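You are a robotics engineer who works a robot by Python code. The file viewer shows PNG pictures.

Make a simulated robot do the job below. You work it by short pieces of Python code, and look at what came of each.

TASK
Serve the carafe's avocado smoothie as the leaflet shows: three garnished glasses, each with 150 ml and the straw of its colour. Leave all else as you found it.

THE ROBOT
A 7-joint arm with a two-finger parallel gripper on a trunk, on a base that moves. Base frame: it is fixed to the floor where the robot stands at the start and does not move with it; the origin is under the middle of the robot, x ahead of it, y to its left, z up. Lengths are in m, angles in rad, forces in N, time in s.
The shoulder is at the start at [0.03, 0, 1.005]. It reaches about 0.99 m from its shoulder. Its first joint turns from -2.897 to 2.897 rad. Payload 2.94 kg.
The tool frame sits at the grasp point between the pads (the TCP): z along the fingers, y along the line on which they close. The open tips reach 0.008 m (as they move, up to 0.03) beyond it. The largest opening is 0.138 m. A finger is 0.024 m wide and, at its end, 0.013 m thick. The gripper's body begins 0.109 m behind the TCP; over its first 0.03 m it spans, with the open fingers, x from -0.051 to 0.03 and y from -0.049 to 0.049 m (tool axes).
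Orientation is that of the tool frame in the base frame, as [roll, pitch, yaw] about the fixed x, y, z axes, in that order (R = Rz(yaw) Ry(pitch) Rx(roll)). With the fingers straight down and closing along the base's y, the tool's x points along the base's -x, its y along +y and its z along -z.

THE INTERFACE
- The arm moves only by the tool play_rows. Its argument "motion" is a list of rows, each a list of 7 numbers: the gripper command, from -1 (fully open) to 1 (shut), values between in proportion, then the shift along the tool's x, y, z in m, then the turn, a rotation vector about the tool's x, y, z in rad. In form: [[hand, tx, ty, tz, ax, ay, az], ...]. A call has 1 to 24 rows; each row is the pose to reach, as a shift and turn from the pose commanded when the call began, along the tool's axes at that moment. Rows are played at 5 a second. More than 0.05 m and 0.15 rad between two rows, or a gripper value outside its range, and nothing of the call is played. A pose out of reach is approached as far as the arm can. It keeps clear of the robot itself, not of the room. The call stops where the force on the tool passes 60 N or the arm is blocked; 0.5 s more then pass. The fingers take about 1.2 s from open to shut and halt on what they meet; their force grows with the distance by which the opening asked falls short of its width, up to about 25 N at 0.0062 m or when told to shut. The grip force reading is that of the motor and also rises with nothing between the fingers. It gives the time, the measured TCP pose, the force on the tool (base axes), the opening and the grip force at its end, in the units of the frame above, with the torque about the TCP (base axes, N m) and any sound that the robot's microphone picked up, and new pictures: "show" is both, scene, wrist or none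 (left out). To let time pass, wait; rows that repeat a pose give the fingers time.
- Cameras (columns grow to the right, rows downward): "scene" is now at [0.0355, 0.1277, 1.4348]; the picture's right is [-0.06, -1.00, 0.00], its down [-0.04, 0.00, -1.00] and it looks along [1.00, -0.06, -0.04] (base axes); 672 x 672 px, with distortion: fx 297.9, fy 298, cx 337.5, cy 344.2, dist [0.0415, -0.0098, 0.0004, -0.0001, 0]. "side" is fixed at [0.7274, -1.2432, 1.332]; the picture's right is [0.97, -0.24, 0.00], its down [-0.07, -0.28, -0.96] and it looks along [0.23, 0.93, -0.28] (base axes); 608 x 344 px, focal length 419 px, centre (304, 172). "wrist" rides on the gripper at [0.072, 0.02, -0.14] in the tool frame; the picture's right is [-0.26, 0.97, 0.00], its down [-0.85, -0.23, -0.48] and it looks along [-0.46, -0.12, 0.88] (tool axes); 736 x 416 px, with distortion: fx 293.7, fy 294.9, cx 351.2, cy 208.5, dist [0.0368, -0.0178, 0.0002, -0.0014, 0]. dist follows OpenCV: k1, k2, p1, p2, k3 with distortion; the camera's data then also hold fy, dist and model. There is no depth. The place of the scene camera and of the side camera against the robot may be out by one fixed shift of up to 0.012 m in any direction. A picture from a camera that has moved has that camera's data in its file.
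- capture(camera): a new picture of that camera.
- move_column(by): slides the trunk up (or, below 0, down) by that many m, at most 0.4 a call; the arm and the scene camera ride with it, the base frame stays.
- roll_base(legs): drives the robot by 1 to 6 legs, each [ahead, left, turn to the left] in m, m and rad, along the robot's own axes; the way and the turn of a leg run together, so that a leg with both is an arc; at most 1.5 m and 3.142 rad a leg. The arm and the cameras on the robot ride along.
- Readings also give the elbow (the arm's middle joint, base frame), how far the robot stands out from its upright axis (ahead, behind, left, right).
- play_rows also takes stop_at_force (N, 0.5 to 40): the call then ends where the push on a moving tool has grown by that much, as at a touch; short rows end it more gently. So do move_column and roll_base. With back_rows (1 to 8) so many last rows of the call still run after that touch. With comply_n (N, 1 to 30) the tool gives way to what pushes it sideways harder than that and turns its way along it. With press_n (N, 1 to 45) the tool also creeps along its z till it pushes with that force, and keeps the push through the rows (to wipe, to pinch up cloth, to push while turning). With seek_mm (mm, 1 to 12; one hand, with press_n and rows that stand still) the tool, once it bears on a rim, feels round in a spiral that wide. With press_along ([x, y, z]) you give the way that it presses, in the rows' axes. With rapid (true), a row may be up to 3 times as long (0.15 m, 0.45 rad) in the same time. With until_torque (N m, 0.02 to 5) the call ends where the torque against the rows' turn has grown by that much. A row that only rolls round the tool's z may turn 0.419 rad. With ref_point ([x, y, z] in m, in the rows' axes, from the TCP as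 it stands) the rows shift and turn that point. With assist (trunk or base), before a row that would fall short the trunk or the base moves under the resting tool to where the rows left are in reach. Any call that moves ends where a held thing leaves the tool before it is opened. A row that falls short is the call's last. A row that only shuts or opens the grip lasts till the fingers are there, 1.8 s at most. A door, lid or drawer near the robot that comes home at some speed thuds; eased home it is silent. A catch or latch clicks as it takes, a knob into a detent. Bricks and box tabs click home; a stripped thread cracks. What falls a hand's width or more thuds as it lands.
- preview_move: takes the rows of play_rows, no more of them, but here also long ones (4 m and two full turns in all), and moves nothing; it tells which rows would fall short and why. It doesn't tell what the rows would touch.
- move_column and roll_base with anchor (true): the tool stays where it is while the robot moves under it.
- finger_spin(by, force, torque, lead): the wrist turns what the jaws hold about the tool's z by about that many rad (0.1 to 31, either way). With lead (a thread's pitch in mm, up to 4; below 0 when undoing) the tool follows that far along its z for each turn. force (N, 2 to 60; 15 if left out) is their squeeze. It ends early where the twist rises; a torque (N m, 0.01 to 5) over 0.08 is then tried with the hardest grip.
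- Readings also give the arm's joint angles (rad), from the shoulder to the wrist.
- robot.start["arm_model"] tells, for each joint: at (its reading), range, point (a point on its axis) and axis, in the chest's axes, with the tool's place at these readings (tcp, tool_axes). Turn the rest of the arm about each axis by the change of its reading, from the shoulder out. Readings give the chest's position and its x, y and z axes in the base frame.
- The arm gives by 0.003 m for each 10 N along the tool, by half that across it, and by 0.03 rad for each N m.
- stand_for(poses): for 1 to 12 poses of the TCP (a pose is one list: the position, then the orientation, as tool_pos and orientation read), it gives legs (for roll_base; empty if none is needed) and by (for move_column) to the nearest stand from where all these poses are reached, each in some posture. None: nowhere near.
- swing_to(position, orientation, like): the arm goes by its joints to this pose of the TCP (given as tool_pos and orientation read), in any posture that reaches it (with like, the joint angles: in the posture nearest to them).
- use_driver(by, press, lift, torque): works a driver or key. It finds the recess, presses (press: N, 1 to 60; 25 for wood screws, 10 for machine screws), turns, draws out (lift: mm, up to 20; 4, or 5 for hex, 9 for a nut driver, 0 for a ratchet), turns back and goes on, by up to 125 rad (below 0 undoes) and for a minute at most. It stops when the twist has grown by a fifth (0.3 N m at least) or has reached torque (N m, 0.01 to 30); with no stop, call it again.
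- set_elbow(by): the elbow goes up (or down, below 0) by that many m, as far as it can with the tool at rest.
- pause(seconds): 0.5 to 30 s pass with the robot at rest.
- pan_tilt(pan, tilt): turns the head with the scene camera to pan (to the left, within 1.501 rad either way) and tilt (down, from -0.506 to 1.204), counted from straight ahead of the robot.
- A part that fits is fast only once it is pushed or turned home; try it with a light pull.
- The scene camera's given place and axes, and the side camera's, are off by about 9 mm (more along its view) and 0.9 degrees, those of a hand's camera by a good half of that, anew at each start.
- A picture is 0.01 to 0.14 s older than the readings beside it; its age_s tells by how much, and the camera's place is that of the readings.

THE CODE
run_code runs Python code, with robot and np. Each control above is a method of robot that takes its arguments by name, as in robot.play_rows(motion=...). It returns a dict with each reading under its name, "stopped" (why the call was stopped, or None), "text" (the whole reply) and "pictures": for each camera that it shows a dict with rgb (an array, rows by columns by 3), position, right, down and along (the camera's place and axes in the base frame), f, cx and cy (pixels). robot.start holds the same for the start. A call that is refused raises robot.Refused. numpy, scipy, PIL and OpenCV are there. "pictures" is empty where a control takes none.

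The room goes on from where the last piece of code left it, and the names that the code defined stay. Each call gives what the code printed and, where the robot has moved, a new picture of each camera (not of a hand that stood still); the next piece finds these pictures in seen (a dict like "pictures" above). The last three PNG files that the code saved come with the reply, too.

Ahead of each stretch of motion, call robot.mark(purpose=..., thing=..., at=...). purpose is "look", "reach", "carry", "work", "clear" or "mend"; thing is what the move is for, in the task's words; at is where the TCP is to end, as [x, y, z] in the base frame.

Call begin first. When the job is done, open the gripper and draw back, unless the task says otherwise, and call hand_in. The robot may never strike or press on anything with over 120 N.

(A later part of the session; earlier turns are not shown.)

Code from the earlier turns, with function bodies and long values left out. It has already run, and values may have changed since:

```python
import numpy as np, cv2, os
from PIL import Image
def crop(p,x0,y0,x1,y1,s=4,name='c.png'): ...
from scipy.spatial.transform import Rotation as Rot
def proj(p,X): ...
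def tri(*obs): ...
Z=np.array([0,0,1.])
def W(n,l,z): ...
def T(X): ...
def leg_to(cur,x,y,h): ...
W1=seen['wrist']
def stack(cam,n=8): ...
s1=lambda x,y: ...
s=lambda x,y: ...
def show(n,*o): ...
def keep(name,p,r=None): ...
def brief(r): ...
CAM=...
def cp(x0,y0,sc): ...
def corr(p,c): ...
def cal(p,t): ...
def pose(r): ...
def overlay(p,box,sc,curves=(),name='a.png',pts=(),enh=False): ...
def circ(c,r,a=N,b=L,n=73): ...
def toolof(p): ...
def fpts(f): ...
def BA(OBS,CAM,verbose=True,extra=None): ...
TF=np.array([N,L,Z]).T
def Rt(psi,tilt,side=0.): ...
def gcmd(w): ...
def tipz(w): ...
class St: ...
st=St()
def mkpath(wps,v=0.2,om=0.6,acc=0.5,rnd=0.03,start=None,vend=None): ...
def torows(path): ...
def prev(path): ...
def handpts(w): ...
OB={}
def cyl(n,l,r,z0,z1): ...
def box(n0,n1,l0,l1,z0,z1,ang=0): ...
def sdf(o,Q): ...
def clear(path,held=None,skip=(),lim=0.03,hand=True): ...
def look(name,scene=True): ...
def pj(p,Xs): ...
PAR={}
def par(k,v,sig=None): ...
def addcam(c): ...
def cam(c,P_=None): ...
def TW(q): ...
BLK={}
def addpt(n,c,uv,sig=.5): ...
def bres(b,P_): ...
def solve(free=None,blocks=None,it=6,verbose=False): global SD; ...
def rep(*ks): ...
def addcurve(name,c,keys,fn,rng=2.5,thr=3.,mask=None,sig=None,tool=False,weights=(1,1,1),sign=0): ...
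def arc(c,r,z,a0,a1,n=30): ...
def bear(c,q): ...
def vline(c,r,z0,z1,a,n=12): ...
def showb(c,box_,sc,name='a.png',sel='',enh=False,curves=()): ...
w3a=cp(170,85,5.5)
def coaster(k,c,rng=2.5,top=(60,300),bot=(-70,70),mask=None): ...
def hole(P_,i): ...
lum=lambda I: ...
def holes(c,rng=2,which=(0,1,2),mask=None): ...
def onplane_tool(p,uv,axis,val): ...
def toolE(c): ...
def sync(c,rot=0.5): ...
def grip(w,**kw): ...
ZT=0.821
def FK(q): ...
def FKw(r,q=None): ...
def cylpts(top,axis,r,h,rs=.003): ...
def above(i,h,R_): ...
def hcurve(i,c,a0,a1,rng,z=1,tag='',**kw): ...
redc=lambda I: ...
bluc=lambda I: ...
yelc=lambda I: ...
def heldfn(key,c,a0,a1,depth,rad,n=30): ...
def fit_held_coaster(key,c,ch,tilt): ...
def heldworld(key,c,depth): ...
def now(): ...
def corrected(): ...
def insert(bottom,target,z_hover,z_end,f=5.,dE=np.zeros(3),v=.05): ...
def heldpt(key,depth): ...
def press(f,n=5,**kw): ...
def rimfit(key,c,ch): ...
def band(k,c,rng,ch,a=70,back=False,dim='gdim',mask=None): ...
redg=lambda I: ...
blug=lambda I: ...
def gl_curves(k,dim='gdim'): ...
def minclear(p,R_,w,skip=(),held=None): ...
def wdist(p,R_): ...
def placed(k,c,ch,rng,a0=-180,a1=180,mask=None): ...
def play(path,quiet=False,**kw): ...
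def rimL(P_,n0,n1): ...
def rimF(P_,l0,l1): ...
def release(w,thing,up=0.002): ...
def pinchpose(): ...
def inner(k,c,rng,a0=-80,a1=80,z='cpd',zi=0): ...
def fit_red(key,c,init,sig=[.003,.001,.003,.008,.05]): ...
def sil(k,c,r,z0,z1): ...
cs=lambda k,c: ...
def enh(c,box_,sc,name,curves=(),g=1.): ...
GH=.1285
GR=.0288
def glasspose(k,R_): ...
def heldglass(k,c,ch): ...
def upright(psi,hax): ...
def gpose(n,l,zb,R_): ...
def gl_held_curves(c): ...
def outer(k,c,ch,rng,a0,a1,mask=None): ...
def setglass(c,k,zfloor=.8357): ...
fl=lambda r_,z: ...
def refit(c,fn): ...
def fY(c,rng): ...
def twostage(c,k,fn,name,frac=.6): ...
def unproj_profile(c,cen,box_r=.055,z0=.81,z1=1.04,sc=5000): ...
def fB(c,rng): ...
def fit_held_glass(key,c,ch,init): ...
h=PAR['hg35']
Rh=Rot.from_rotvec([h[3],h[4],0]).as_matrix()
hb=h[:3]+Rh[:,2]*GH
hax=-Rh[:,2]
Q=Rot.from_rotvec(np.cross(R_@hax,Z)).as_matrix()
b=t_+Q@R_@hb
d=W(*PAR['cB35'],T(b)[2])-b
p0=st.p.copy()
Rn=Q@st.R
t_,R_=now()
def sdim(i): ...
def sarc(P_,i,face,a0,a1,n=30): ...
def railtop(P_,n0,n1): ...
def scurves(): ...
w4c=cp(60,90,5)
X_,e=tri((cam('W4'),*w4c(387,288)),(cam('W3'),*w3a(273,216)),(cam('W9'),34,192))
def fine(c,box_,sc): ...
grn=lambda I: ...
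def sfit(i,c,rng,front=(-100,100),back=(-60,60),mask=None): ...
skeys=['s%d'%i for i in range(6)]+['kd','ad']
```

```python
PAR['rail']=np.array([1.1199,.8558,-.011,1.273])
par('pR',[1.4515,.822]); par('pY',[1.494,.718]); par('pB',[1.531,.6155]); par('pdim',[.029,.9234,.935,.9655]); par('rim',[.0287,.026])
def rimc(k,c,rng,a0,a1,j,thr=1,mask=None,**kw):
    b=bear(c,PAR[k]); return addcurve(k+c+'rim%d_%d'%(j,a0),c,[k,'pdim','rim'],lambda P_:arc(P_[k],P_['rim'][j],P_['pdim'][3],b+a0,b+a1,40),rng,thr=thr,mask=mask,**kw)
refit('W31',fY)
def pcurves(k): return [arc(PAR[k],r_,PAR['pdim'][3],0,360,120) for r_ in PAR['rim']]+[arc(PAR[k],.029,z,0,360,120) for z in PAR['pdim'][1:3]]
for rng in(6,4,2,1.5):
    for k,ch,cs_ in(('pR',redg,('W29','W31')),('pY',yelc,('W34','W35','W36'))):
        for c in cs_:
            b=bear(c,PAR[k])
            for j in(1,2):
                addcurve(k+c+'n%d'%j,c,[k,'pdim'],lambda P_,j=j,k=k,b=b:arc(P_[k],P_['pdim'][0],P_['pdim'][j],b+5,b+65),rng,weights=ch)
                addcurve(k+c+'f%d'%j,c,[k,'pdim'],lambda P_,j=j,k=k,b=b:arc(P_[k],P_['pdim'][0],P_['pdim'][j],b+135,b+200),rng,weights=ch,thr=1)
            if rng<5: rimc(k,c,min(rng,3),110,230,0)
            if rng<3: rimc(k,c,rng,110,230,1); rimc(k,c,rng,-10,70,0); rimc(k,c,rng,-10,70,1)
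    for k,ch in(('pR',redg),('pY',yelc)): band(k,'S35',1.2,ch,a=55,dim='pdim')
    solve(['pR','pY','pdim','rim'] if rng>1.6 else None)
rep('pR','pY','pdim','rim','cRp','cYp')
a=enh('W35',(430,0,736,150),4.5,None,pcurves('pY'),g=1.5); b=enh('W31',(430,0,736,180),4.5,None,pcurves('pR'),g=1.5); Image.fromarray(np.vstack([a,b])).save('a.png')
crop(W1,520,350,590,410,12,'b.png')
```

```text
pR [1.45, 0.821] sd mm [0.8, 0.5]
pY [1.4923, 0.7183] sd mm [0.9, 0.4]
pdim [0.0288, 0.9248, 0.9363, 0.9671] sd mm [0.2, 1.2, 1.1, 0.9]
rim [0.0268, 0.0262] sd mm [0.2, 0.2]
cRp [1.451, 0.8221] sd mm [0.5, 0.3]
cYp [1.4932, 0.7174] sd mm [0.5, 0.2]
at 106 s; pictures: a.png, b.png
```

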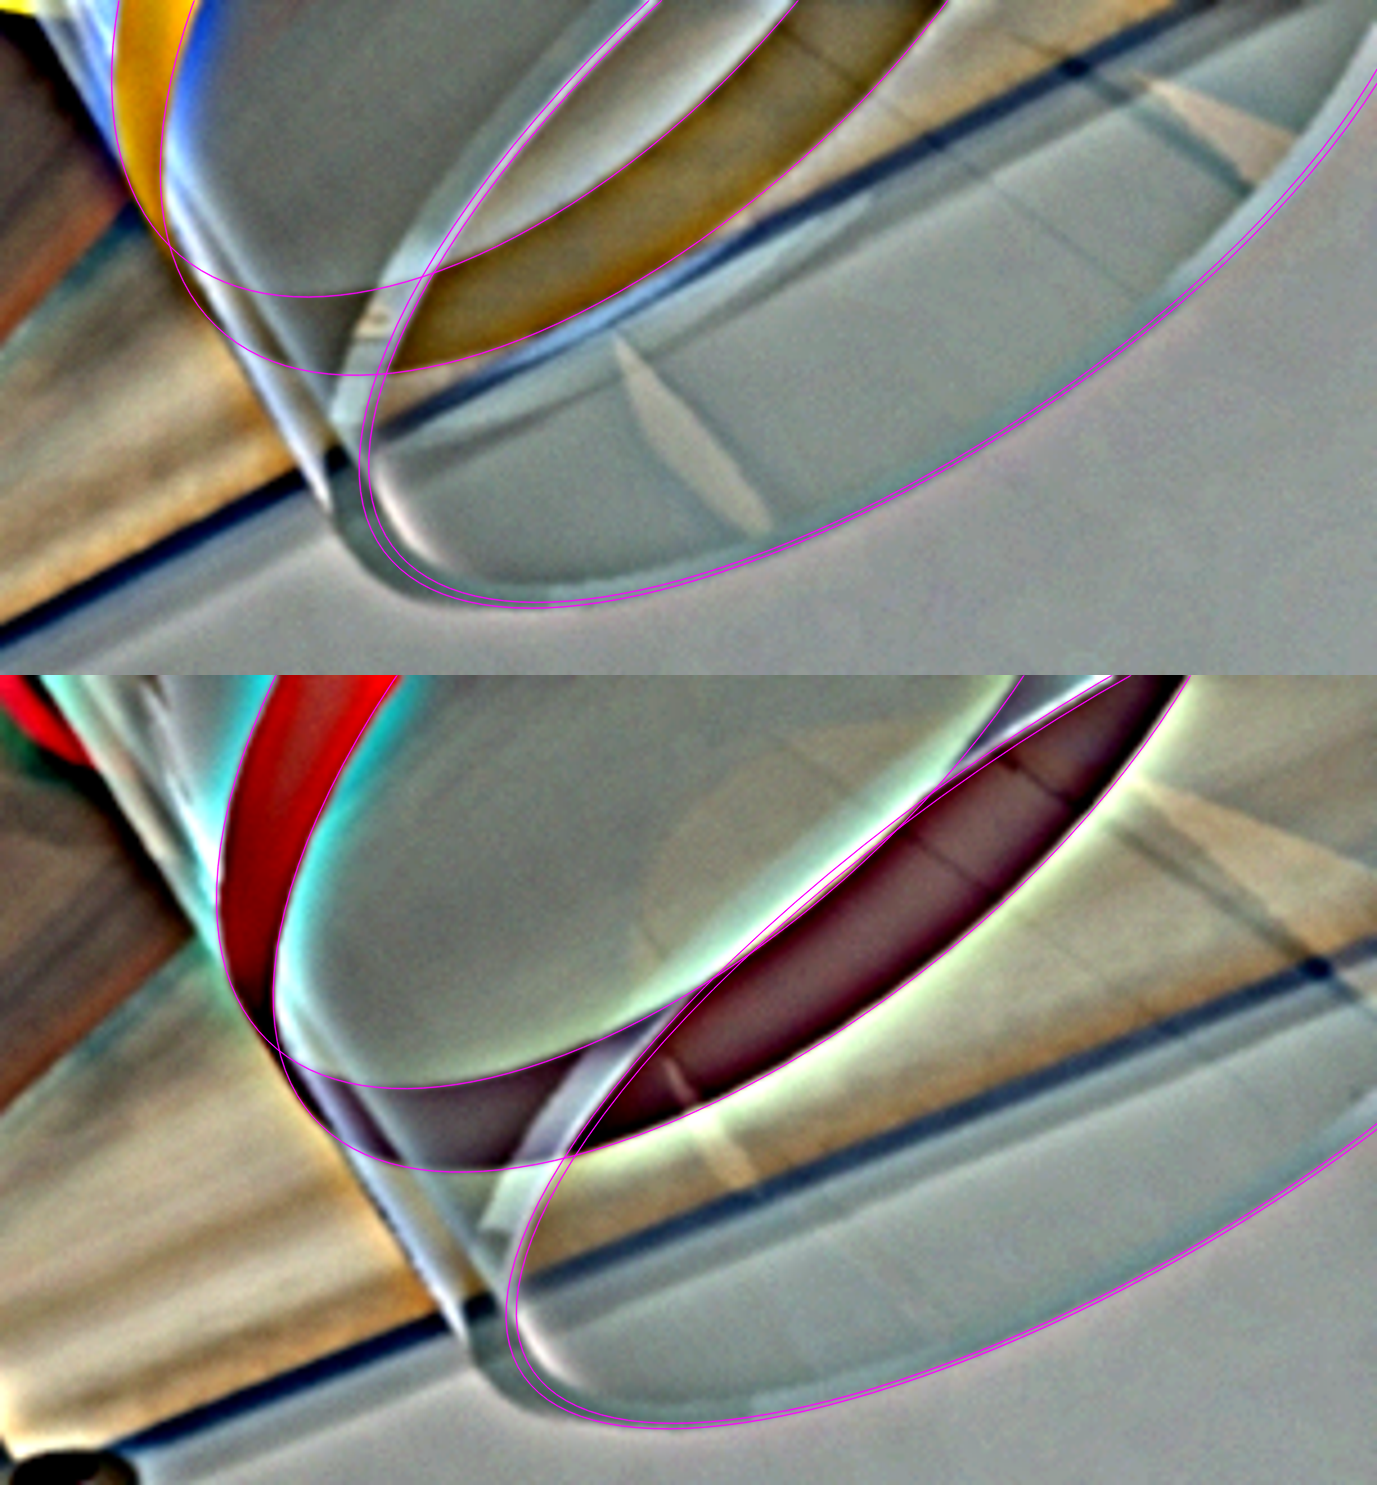

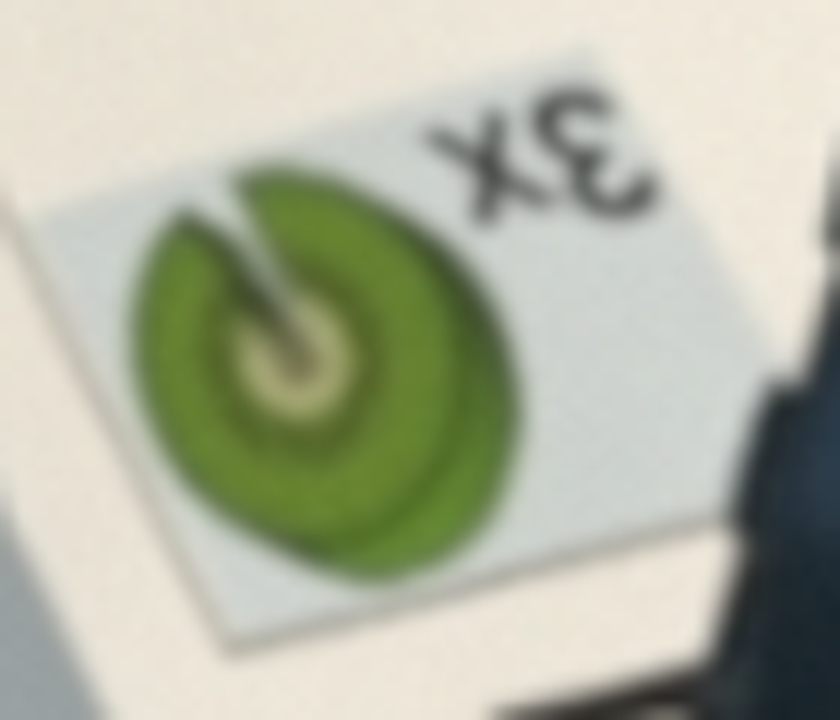

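```python
for k in [k for k in BLK if 'rim' in k and k[0]=='p']: BLK.pop(k)
PAR['rim']=np.array([.0287,.0262]); PAR['pdim'][3]=.9657
def manual(name,c,keys,fnfull,uvs,sig=.6):
    uvs=np.array(uvs); U=pj(cam(c),fnfull(PAR)); idx=[np.linalg.norm(U-u,axis=1).argmin() for u in uvs]
    t=np.gradient(U,axis=0)[idx]; nr=np.c_[t[:,1],-t[:,0]]; nr/=np.linalg.norm(nr,axis=1)[:,None]
    BLK[name]=dict(cam=c,keys=keys,fn=lambda P_:fnfull(P_)[idx],uv=uvs,nrm=nr,sig=sig)
q=cp(430,0,4.5)
o35=[q(*u) for u in[(332,420),(385,275),(480,125),(598,0),(335,520),(430,603),(600,607),(1000,445),(1200,285)]]
i35=[q(*u) for u in[(437,270),(560,92),(655,0),(400,352),(500,582),(580,584),(1170,280),(1300,135)]]
o31=[q(u,v-675) for u,v in[(482,1222),(585,1048),(530,1125),(472,1350),(540,1412),(680,1428),(1000,1335),(1375,1128)]]
i31=[q(u,v-675) for u,v in[(560,1160),(660,1040),(640,1402),(760,1397),(1340,1120)]]
for it in range(3):
    for nm,c,k,j,uv in(('mo35','W35','pY',0,o35),('mi35','W35','pY',1,i35),('mo31','W31','pR',0,o31),('mi31','W31','pR',1,i31)):
        manual(nm,c,[k,'pdim','rim'],lambda P_,k=k,j=j:arc(P_[k],P_['rim'][j],P_['pdim'][3],0,360,720),uv)
    solve(['pR','pY','pdim','rim','E_W35','E_W31','E_W29','E_W34','E_W36'])
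rep('pR','pY','pdim','rim')
a=enh('W35',(430,0,736,150),4.5,None,pcurves('pY'),g=1.5); b=enh('W31',(430,0,736,180),4.5,None,pcurves('pR'),g=1.5); Image.fromarray(np.vstack([a,b])).save('a.png')
AL=np.degrees(PAR['brd'][2])-45; dA=np.array([np.cos(np.radians(AL)),np.sin(np.radians(AL))]); print(AL)
for k in('pR','pY','pB'):
    for s_,nm in((-1,'kiwi'),(1,'avo')):
        qq=PAR[k]+s_*.0275*dA; print(k,nm,[(t,wdist(W(*qq,.970+.03)-Rt(AL,t)[:,2]*.027,Rt(AL,t))) for t in(0,5,10,15,20,25,30)])
for i in range(6):
    s_=PAR['s%d'%i]; OB['sl%d'%i]=box(s_[0]-.0055,s_[0]+.0055,s_[1]-.022,s_[1]+.022,ZT,.8755 if i%2==0 else .872)
OB['rail']=box(1.273,1.508,1.1165,1.1212,ZT,.8558)
for i,t,sd in((0,20,0),(2,10,0),(4,3,0),(4,3,3),(4,8,0),(1,30,0),(3,17,0),(5,5,6),(5,8,6),(5,10,5),(5,5,9)):
    for sg in((1,-1) if sd else (1,)):
        R_=Rt(89.35,t,sg*sd); p=W(*PAR['s%d'%i][:2],.859)-R_[:,2]*.028; print(i,t,sg*sd,minclear(p,R_,.022,('sl%d'%i,'rail')),wdist(p,R_),wdist(p+Z*.04,R_))
```

```text
pR [1.4501, 0.8211] sd mm [0.3, 0.2]
pY [1.4922, 0.7182] sd mm [0.3, 0.2]
pdim [0.0288, 0.9247, 0.9362, 0.9659] sd mm [0.1, 0.4, 0.3, 0.3]
rim [0.0285, 0.0255] sd mm [0.1, 0.1]
-23.112316681005947
pR kiwi [(0, 0.65), (5, 0.625), (10, 0.6), (15, 0.576), (20, 0.551), (25, 0.527), (30, 0.504)]
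pR avo [(0, 0.702), (5, 0.677), (10, 0.652), (15, 0.627), (20, 0.603), (25, 0.579), (30, 0.555)]
pY kiwi [(0, 0.71), (5, 0.684), (10, 0.659), (15, 0.633), (20, 0.608), (25, 0.583), (30, 0.559)]
pY avo [(0, 0.764), (5, 0.738), (10, 0.712), (15, 0.687), (20, 0.661), (25, 0.636), (30, 0.612)]
pB kiwi [(0, 0.778), (5, 0.752), (10, 0.726), (15, 0.7), (20, 0.675), (25, 0.649), (30, 0.625)]
pB avo [(0, 0.833), (5, 0.807), (10, 0.781), (15, 0.755), (20, 0.729), (25, 0.704), (30, 0.68)]
0 20 0 (np.float64(10.0), 'sl1') 0.513 0.51
2 10 0 (np.float64(8.4), 'sl3') 0.601 0.6
4 3 0 (np.float64(10.5), 'sl5') 0.688 0.687
4 3 3 (np.float64(10.7), 'sl5') 0.673 0.672
4 3 -3 (np.float64(9.9), 'sl5') 0.703 0.702
4 8 0 (np.float64(10.5), 'sl5') 0.681 0.68
1 30 0 (np.float64(6.6), 'sl0') 0.546 0.542
3 17 0 (np.float64(8.4), 'sl2') 0.63 0.629
5 5 6 (np.float64(8.6), 'sl4') 0.693 0.693
5 5 -6 (np.float64(-4.3), 'carN') 0.754 0.753
5 8 6 (np.float64(8.5), 'sl4') 0.689 0.688
5 8 -6 (np.float64(-12.1), 'carN') 0.75 0.749
5 10 5 (np.float64(3.2), 'carN') 0.692 0.691
5 10 -5 (np.float64(-15.7), 'carN') 0.743 0.742
5 5 9 (np.float64(7.0), 'sl4') 0.679 0.678
5 5 -9 (np.float64(-5.7), 'carN') 0.769 0.768
at 106 s; pictures: a.png
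```

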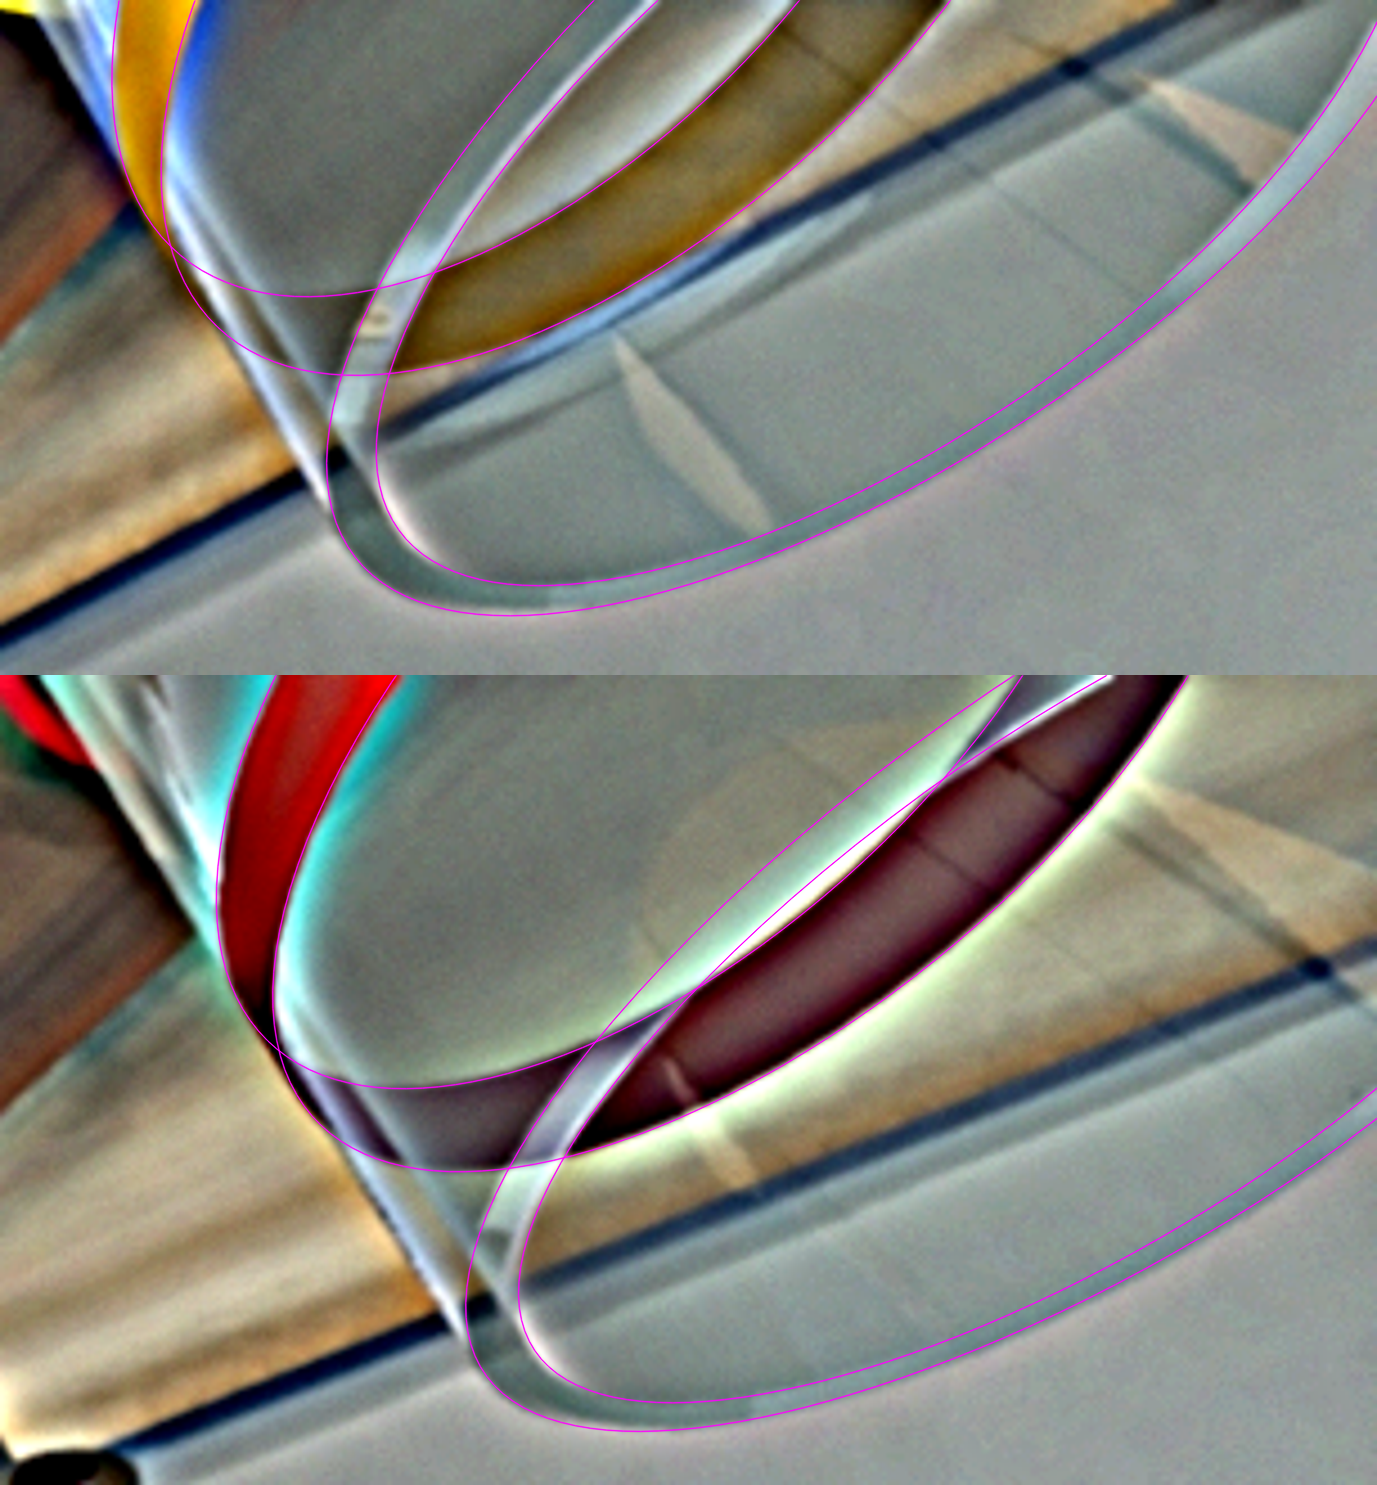

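```python
RIMZ=.9659; RW=.0271
for k,p_ in(('gRp','pR'),('gYp','pY'),('gBp','pB')): OB[k]=cyl(*PAR[p_],GR,ZT,RIMZ)
PSR=89.35
def slicepose(i,R_,h=.003):
    s_=PAR['s%d'%i]; l=PAR['rail'][0]+PAR['rail'][2]*(s_[0]-1.29)
    sh=np.sin(np.arccos(-R_[2,2]))*.008
    return W(s_[0],l,PAR['rail'][1]+h)-R_[:,2]*.0285+R_[:,0]*sh*0
r=release(.076,'blue glass',0.)
Rg=Rt(PSR,20); gp=slicepose(0,Rg)
path=mkpath([(st.p-st.R[:,2]*.075+Z*.005,st.R,.076),(W(1.42,.78,1.07),Rt(0,26),.06),(W(1.33,1.0,1.04),Rt(60,21),.035),(gp+W(0,-.015,.08),Rg,.022),(gp+Z*.03,Rg,.022)],v=.22,om=.7,rnd=.04)
clear(path); prev(path)
robot.mark(purpose='reach',thing='kiwi slice',at=list(gp))
r=play(path)
W37,S37=look('37'); addcam('W37')
_=overlay(cam('W37'),(150,40,560,330),3.5,scurves()[:8]+scurves()[-1:])
```

```text
t 106.2 | tcp [1.5236 0.6188 0.943 ] | F [0.5, -0.2, 0.7] | M [-0.01, 0.01, 0.03] | w 0.076 0.1 | q [0.344, 1.07, -0.075, 1.077, 0.14, 0.445, -0.099] | elbow [1.103  0.7933 1.3347] ['mean force: [0.39, -0.36, 0.63]']
clear: {'gBp': (np.float64(8.9), 0.3, [-0.008, -0.042, 0.024]), 'sl0': (np.float64(12.5), 19.0, [0.008, -0.015, 0.025]), 'gYp': (np.float64(15.2), 1.7, [0.008, 0.047, 0.024]), 'sl1': (np.float64(18.2), 19.0, [0.008, -0.02, 0.025]), 'rail': (np.float64(29.6), 19.0, [0.008, 0.015, 0.025])} rows 20
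preview: every row is in reach
t 110.5 | tcp [1.2859 1.1122 0.9154] | F [1.2, -0.4, 0.3] | M [0.01, 0.0, -0.04] | w 0.0212 0.0 | q [0.206, 0.845, 0.572, 1.754, -0.14, 0.559, -1.257] | elbow [1.0764 0.8665 1.4121] []
camtool-cmd mm [-0.5  1.  -3.1] [ 0.09 -0.24 -0.13]
at 111 s; pictures: scene, wrist, side, a.png
```

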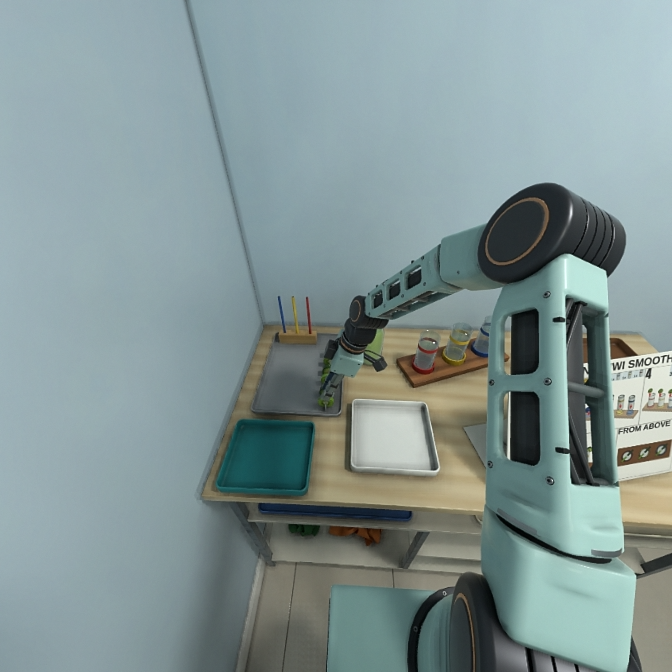

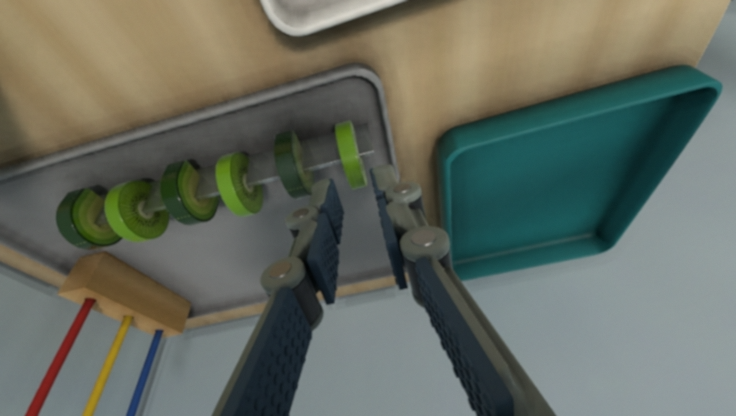

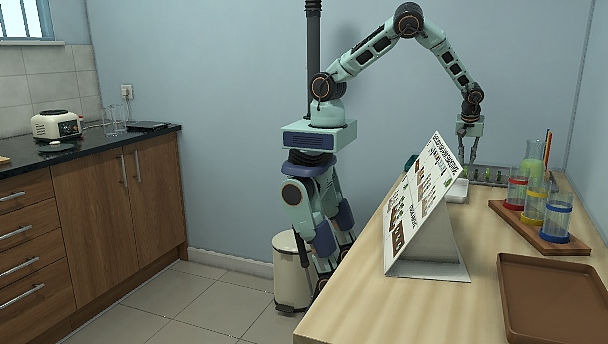

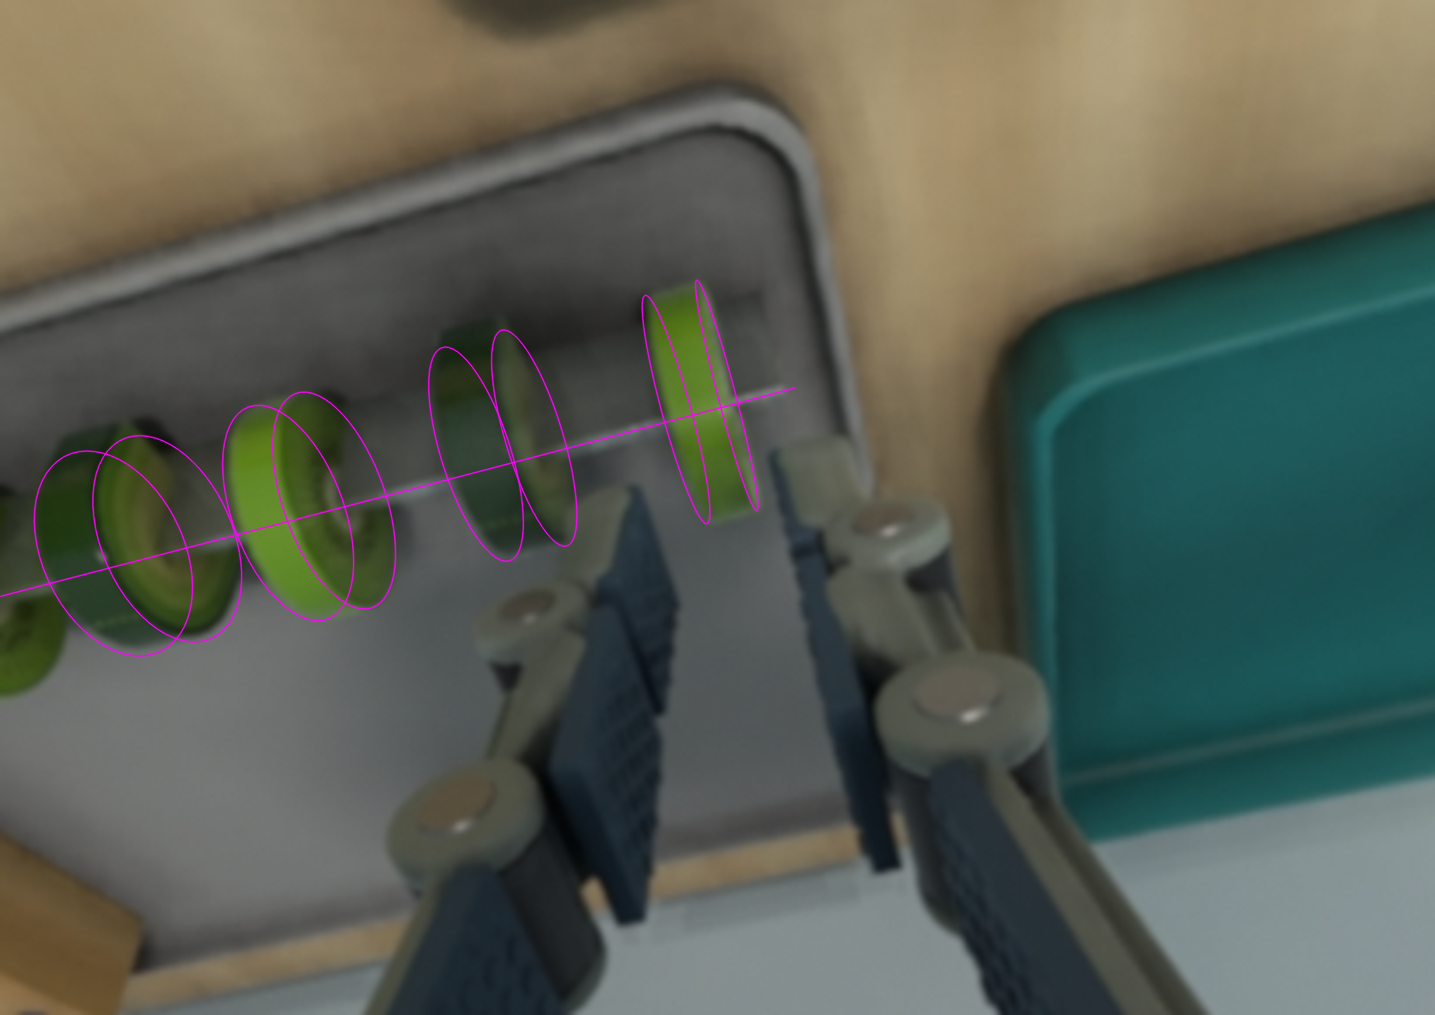

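```python
def kiwi_view(i,c,rng):
    v=T(cam(c)['position'])-PAR['s%d'%i]
    if v[0]<-.006: sfit(i,c,rng,(-130,110),(-110,20))
    elif v[0]>.006: sfit(i,c,rng,(-110,20),(-130,110))
    else: sfit(i,c,rng,(-110,20),(-110,20))
for rng in(2.5,1.5):
    for i in(0,2,4): kiwi_view(i,'W37',rng)
    solve()
rep('s0','s2','s4','kd','E_W37','C_wrist')
def sync2(c,f=.6):
    """E correction in full, tracking residual in part"""
    t0,R0=toolof(CAM[c][1]); t_,R_=toolE(c); d=t_-st.p; d=np.r_[d[:2]*f,d[2]]
    print('sync mm',(d@TF*1000).round(1)); st.p=st.p+d; st.R=st.R@Rot.from_rotvec(.7*Rot.from_matrix(st.R.T@R_).as_rotvec()).as_matrix()
sync2('W37'); gp=slicepose(0,Rg)
r=play(mkpath([(gp,Rg,.022)],v=.06,acc=.3))
t_,R_=now(); print('err',((t_-gp)@TF*1000).round(1))
WS=.0062
r=play([(st.p,st.R,.012),(st.p,st.R,WS),(st.p,st.R,WS)])
W38,_=look('38',False); addcam('W38')
for rng in(2.5,1.5):
    for i in(2,4): kiwi_view(i,'W38',rng)
    solve(['E_W38'])
_=overlay(cam('W38'),(200,80,480,280),5,scurves()[:6]+scurves()[-1:])
```

```text
s0 [1.287, 1.1201, 0.8538] sd mm [0.4, 0.3, 0.8]
s2 [1.3669, 1.1193, 0.8538] sd mm [0.4, 0.3, 0.8]
s4 [1.4468, 1.1183, 0.854] sd mm [0.5, 0.3, 0.8]
kd [0.0218, 0.0099] sd mm [0.1, 0.0]
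E_W37 [-0.0004, 0.0003, -0.0011, 0.0001, 0.0008, -0.0009] sd mm [0.5, 0.4, 0.4, 1.4, 1.3, 1.2]
C_wrist [-0.0029, -0.005, 0.0096, -0.0035, -0.003, 0.0035] sd mm [0.2, 0.5, 0.6, 0.6, 0.8, 0.6]
sync mm [-0.2  0.2 -2.2]
t 111.5 | tcp [1.2863 1.1112 0.8873] | F [-0.1, 0.2, -0.3] | M [-0.01, -0.01, 0.0] | w 0.0212 0.0 | q [0.192, 0.904, 0.552, 1.737, -0.155, 0.527, -1.262] | elbow [1.0913 0.8687 1.3902] []
err [-0.4  0.   1. ]
t 112.7 | tcp [1.2862 1.1111 0.8873] | F [-0.1, -0.4, -0.6] | M [-0.01, 0.02, -0.02] | w 0.01 14.2 | q [0.192, 0.904, 0.55, 1.737, -0.155, 0.525, -1.262] | elbow [1.0913 0.8687 1.3902] ['mean force: [0.2, -0.1, 0.09]']
camtool-cmd mm [-0.3 -0.1  0.9] [-0.06  0.36 -0.07]
at 113 s; pictures: scene, wrist, side, a.png
```

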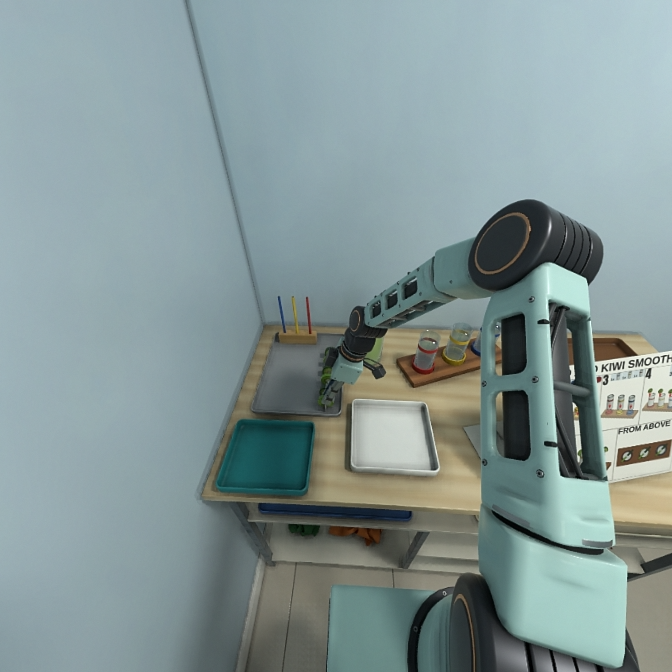

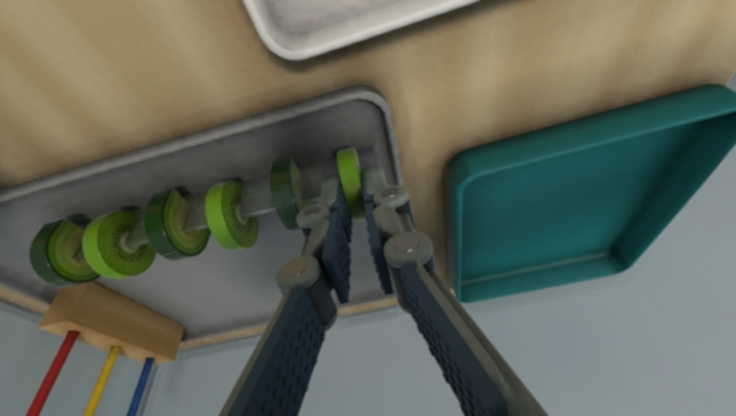

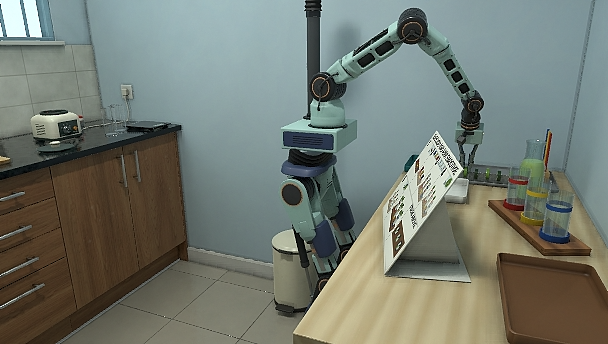

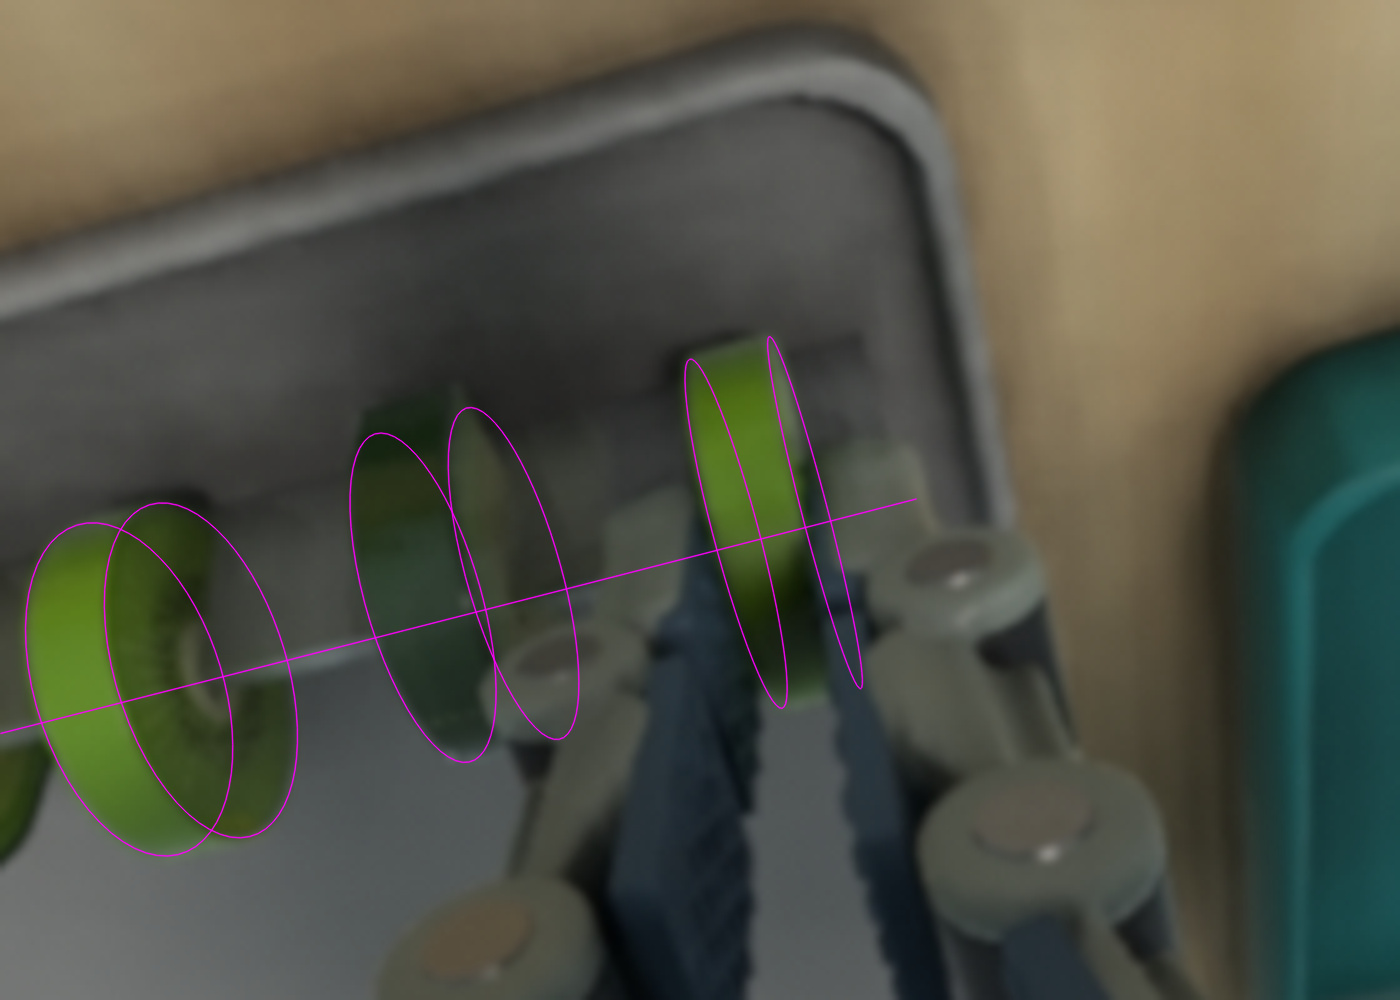

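```python
def inhand(i,c):
    s_=PAR['s%d'%i]; t_,R_=toolE(c); l=PAR['rail'][0]+PAR['rail'][2]*(s_[0]-1.29)
    q_=R_.T@(W(s_[0],l,PAR['rail'][1])-t_); q_[1]=0; up=R_.T@Z; up[1]=0; up/=np.linalg.norm(up); print('slit end in tool',q_.round(4),'tilt',np.degrees(np.arctan2(-up[0],-up[2])).round(2)); return q_,up
def slicepts(q_,up,r_=.022,dz=-.002):
    a=np.cross([0,1,0],up); return np.array([list(q_+up*dz+(r_-.005)*(np.cos(t)*up+np.sin(t)*a))+[.005] for t in np.linspace(0,2*np.pi,16,endpoint=False)])
sq,sup=inhand(0,'W38'); held=slicepts(sq,sup); OB.pop('sl0'); sync2('W38')
Rp=upright(AL,sup)
def spose(k,s_,h,R_): return W(*(PAR[k]+s_*RW*dA),RIMZ+h)-R_@sq
robot.mark(purpose='carry',thing='kiwi slice',at=list(spose('pB',-1,0,Rp)))
r=play([(st.p+Z*z,st.R,WS) for z in(.003,.008,.014,.02,.026)],stop_at_force=8)
hv=spose('pB',-1,.033,Rp)
path=mkpath([(st.p+W(.005,-.02,.06),st.R,WS),(W(1.35,.93,1.055),upright(45,sup)),(W(1.44,.72,1.075),upright(-10,sup)),(hv+W(-.005,.003,.03),Rp),(hv,Rp)],v=.22,om=.7,rnd=.04)
clear(path,held); prev(path)
if not r['stopped']:
    r=play(path)
    W39,S39=look('39'); addcam('W39')
    def heldslice(c,q_,up,r_=.0218,dz=-.002):
        t_,R_=toolE(c); a=np.cross([0,1,0],up); return [circ(t_+R_@(q_+up*dz+np.array([0,y,0])),r_,R_@up,R_@a) for y in(-.005,.005)]
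    _=overlay(cam('W39'),(200,0,560,300),4,pcurves('pB')+heldslice('W39',sq,sup))
```

```text
slit end in tool [0.0008 0.     0.0324] tilt 19.93
sync mm [ 0.  -0.3  1. ]
t 114.3 | tcp [1.2857 1.111  0.9137] | F [0.4, -0.3, 0.1] | M [0.01, -0.02, 0.0] | w 0.01 14.2 | q [0.208, 0.85, 0.572, 1.747, -0.141, 0.567, -1.255] | elbow [1.0796 0.868  1.4086] []
clear: {'gBp': (np.float64(9.0), 18.0, [0.007, 0.0, 0.05]), 'rail': (np.float64(15.8), 0.0, [0.007, 0.0, 0.05]), 'sl1': (np.float64(28.9), 0.0, [0.007, 0.0, 0.05])} rows 19
preview: every row is in reach
t 118.6 | tcp [1.4943 0.6337 1.0301] | F [0.1, -0.2, 0.5] | M [0.0, 0.0, -0.01] | w 0.01 13.7 | q [0.346, 0.983, -0.061, 0.909, 0.049, 0.899, 0.012] | elbow [1.0903 0.7981 1.3617] []
camtool-cmd mm [-2.4  2.4 -0.7] [-0.07 -0.23  0.11]
at 119 s; pictures: scene, wrist, side, a.png
```

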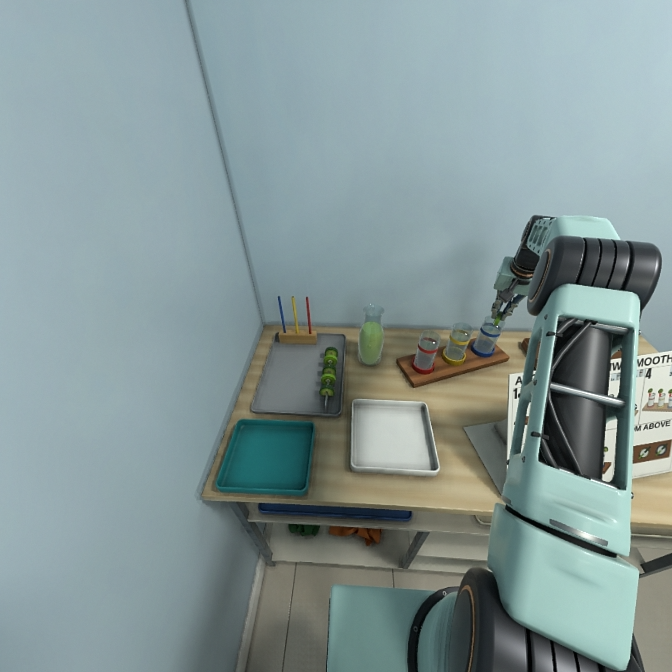

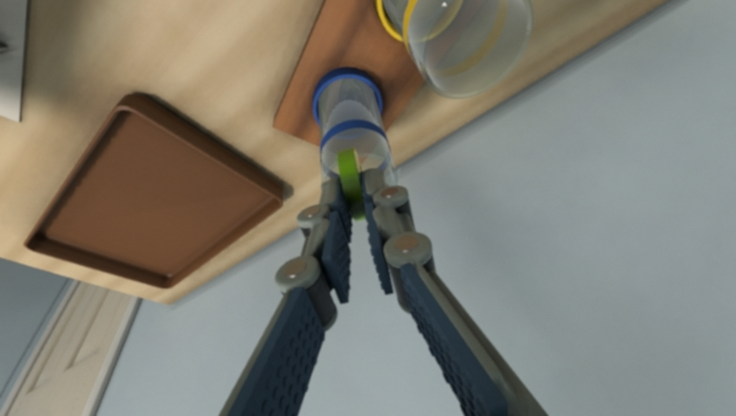

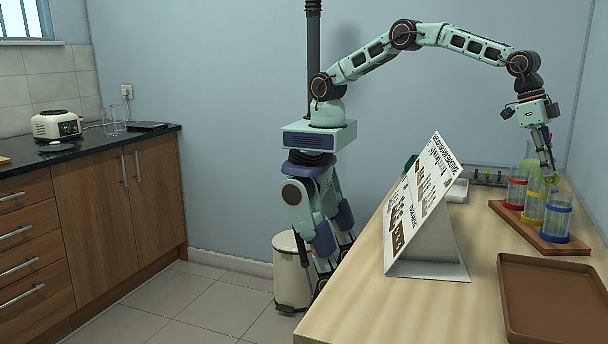

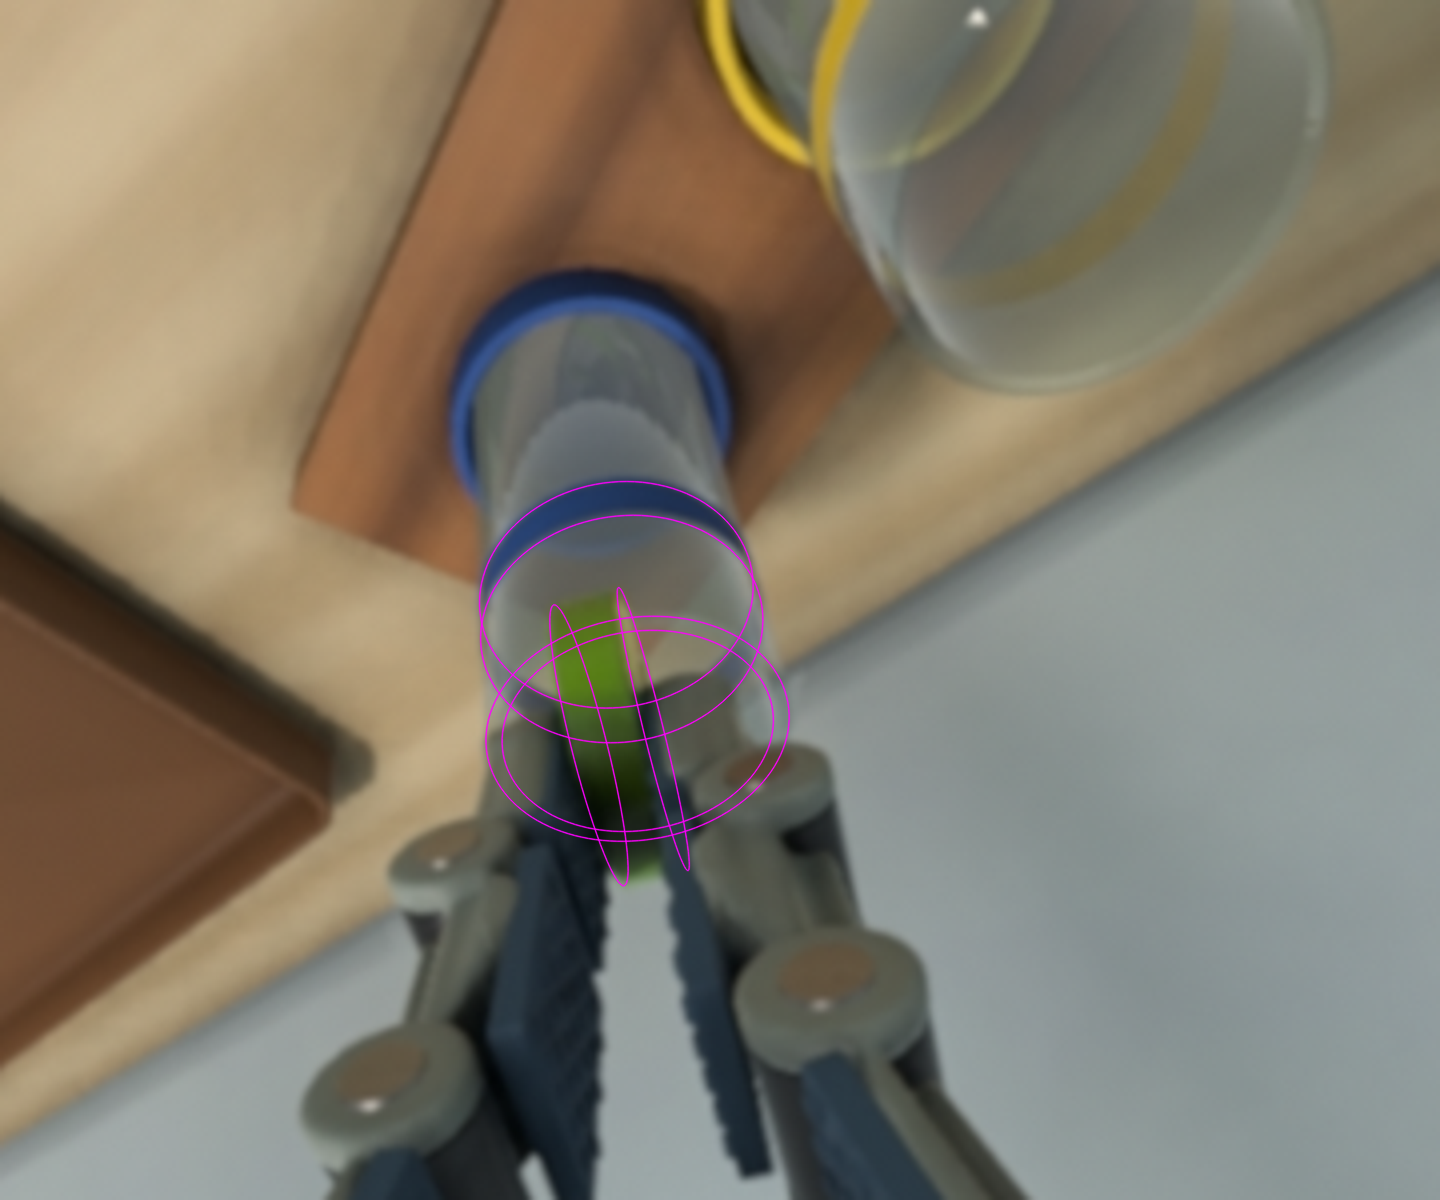

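```python
CH={'pR':redg,'pY':yelc,'pB':blug}; CO={'pR':'cRp','pY':'cYp','pB':'cBp'}; HI={'pR':0,'pY':1,'pB':2}
def glassview(k,c,rng,mask=None):
    band(k,c,rng,CH[k],a=72,dim='pdim',mask=mask)
def slit_off(c,k,s_):
    t_,R_=toolE(c); q_=T(t_+R_@sq); d=PAR[k]+s_*RW*dA-q_[:2]; up=(R_@sup)@TF
    print('slit end',q_,'needed: radial(along dA) %.1f, tangential %.1f mm; height %.1f; lean deg %s'%(1000*d@dA,1000*(d[1]*dA[0]-d[0]*dA[1]),1000*(q_[2]-RIMZ),np.degrees(up[:2]).round(1))); return d,q_[2]-RIMZ
for rng in(3,1.5):
    glassview('pB','W39',rng); hcurve(2,'W39',-65,65,rng,weights=lambda I:I[...,0]-I[...,2]*.5); rimc('pY','W39',min(rng,2),110,230,0); solve(['pB','E_W39','pY'])
rep('pB','pY','E_W39'); d,h=slit_off('W39','pB',-1)
def sideview(c,box_,sc,curves,name='b.png'):
    p_=dict(cam('D')); p_['rgb']=stack('side',6)['rgb']; a=overlay(p_,box_,sc,[],None); b=overlay(p_,box_,sc,curves,None); Image.fromarray(np.hstack([a,b])).save(name)
t_,R_=toolE('W39')
sideview('W39',(530,155,580,215),14,heldslice('W39',sq,sup)[:1]+pcurves('pB')[:1]+[np.array([t_+R_@(sq+[0,-.005,0]),t_+R_@(sq-sup*.024+[0,-.005,0])])])
_=showb('W39',(290,50,420,240),6,'a.png',curves=heldslice('W39',sq,sup))
```

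```text
pB [1.5304, 0.6159] sd mm [0.2, 0.2]
pY [1.4922, 0.7186] sd mm [0.0, 0.0]
E_W39 [-0.0004, -0.0005, 0.0009, -0.0009, 0.0005, -0.0008] sd mm [0.4, 0.3, 0.4, 1.1, 1.3, 1.4]
slit end [1.504  0.628  0.9973] needed: radial(along dA) 1.9, tangential -0.8 mm; height 31.4; lean deg [-0.3  0.1]
at 119 s; pictures: b.png, a.png
```

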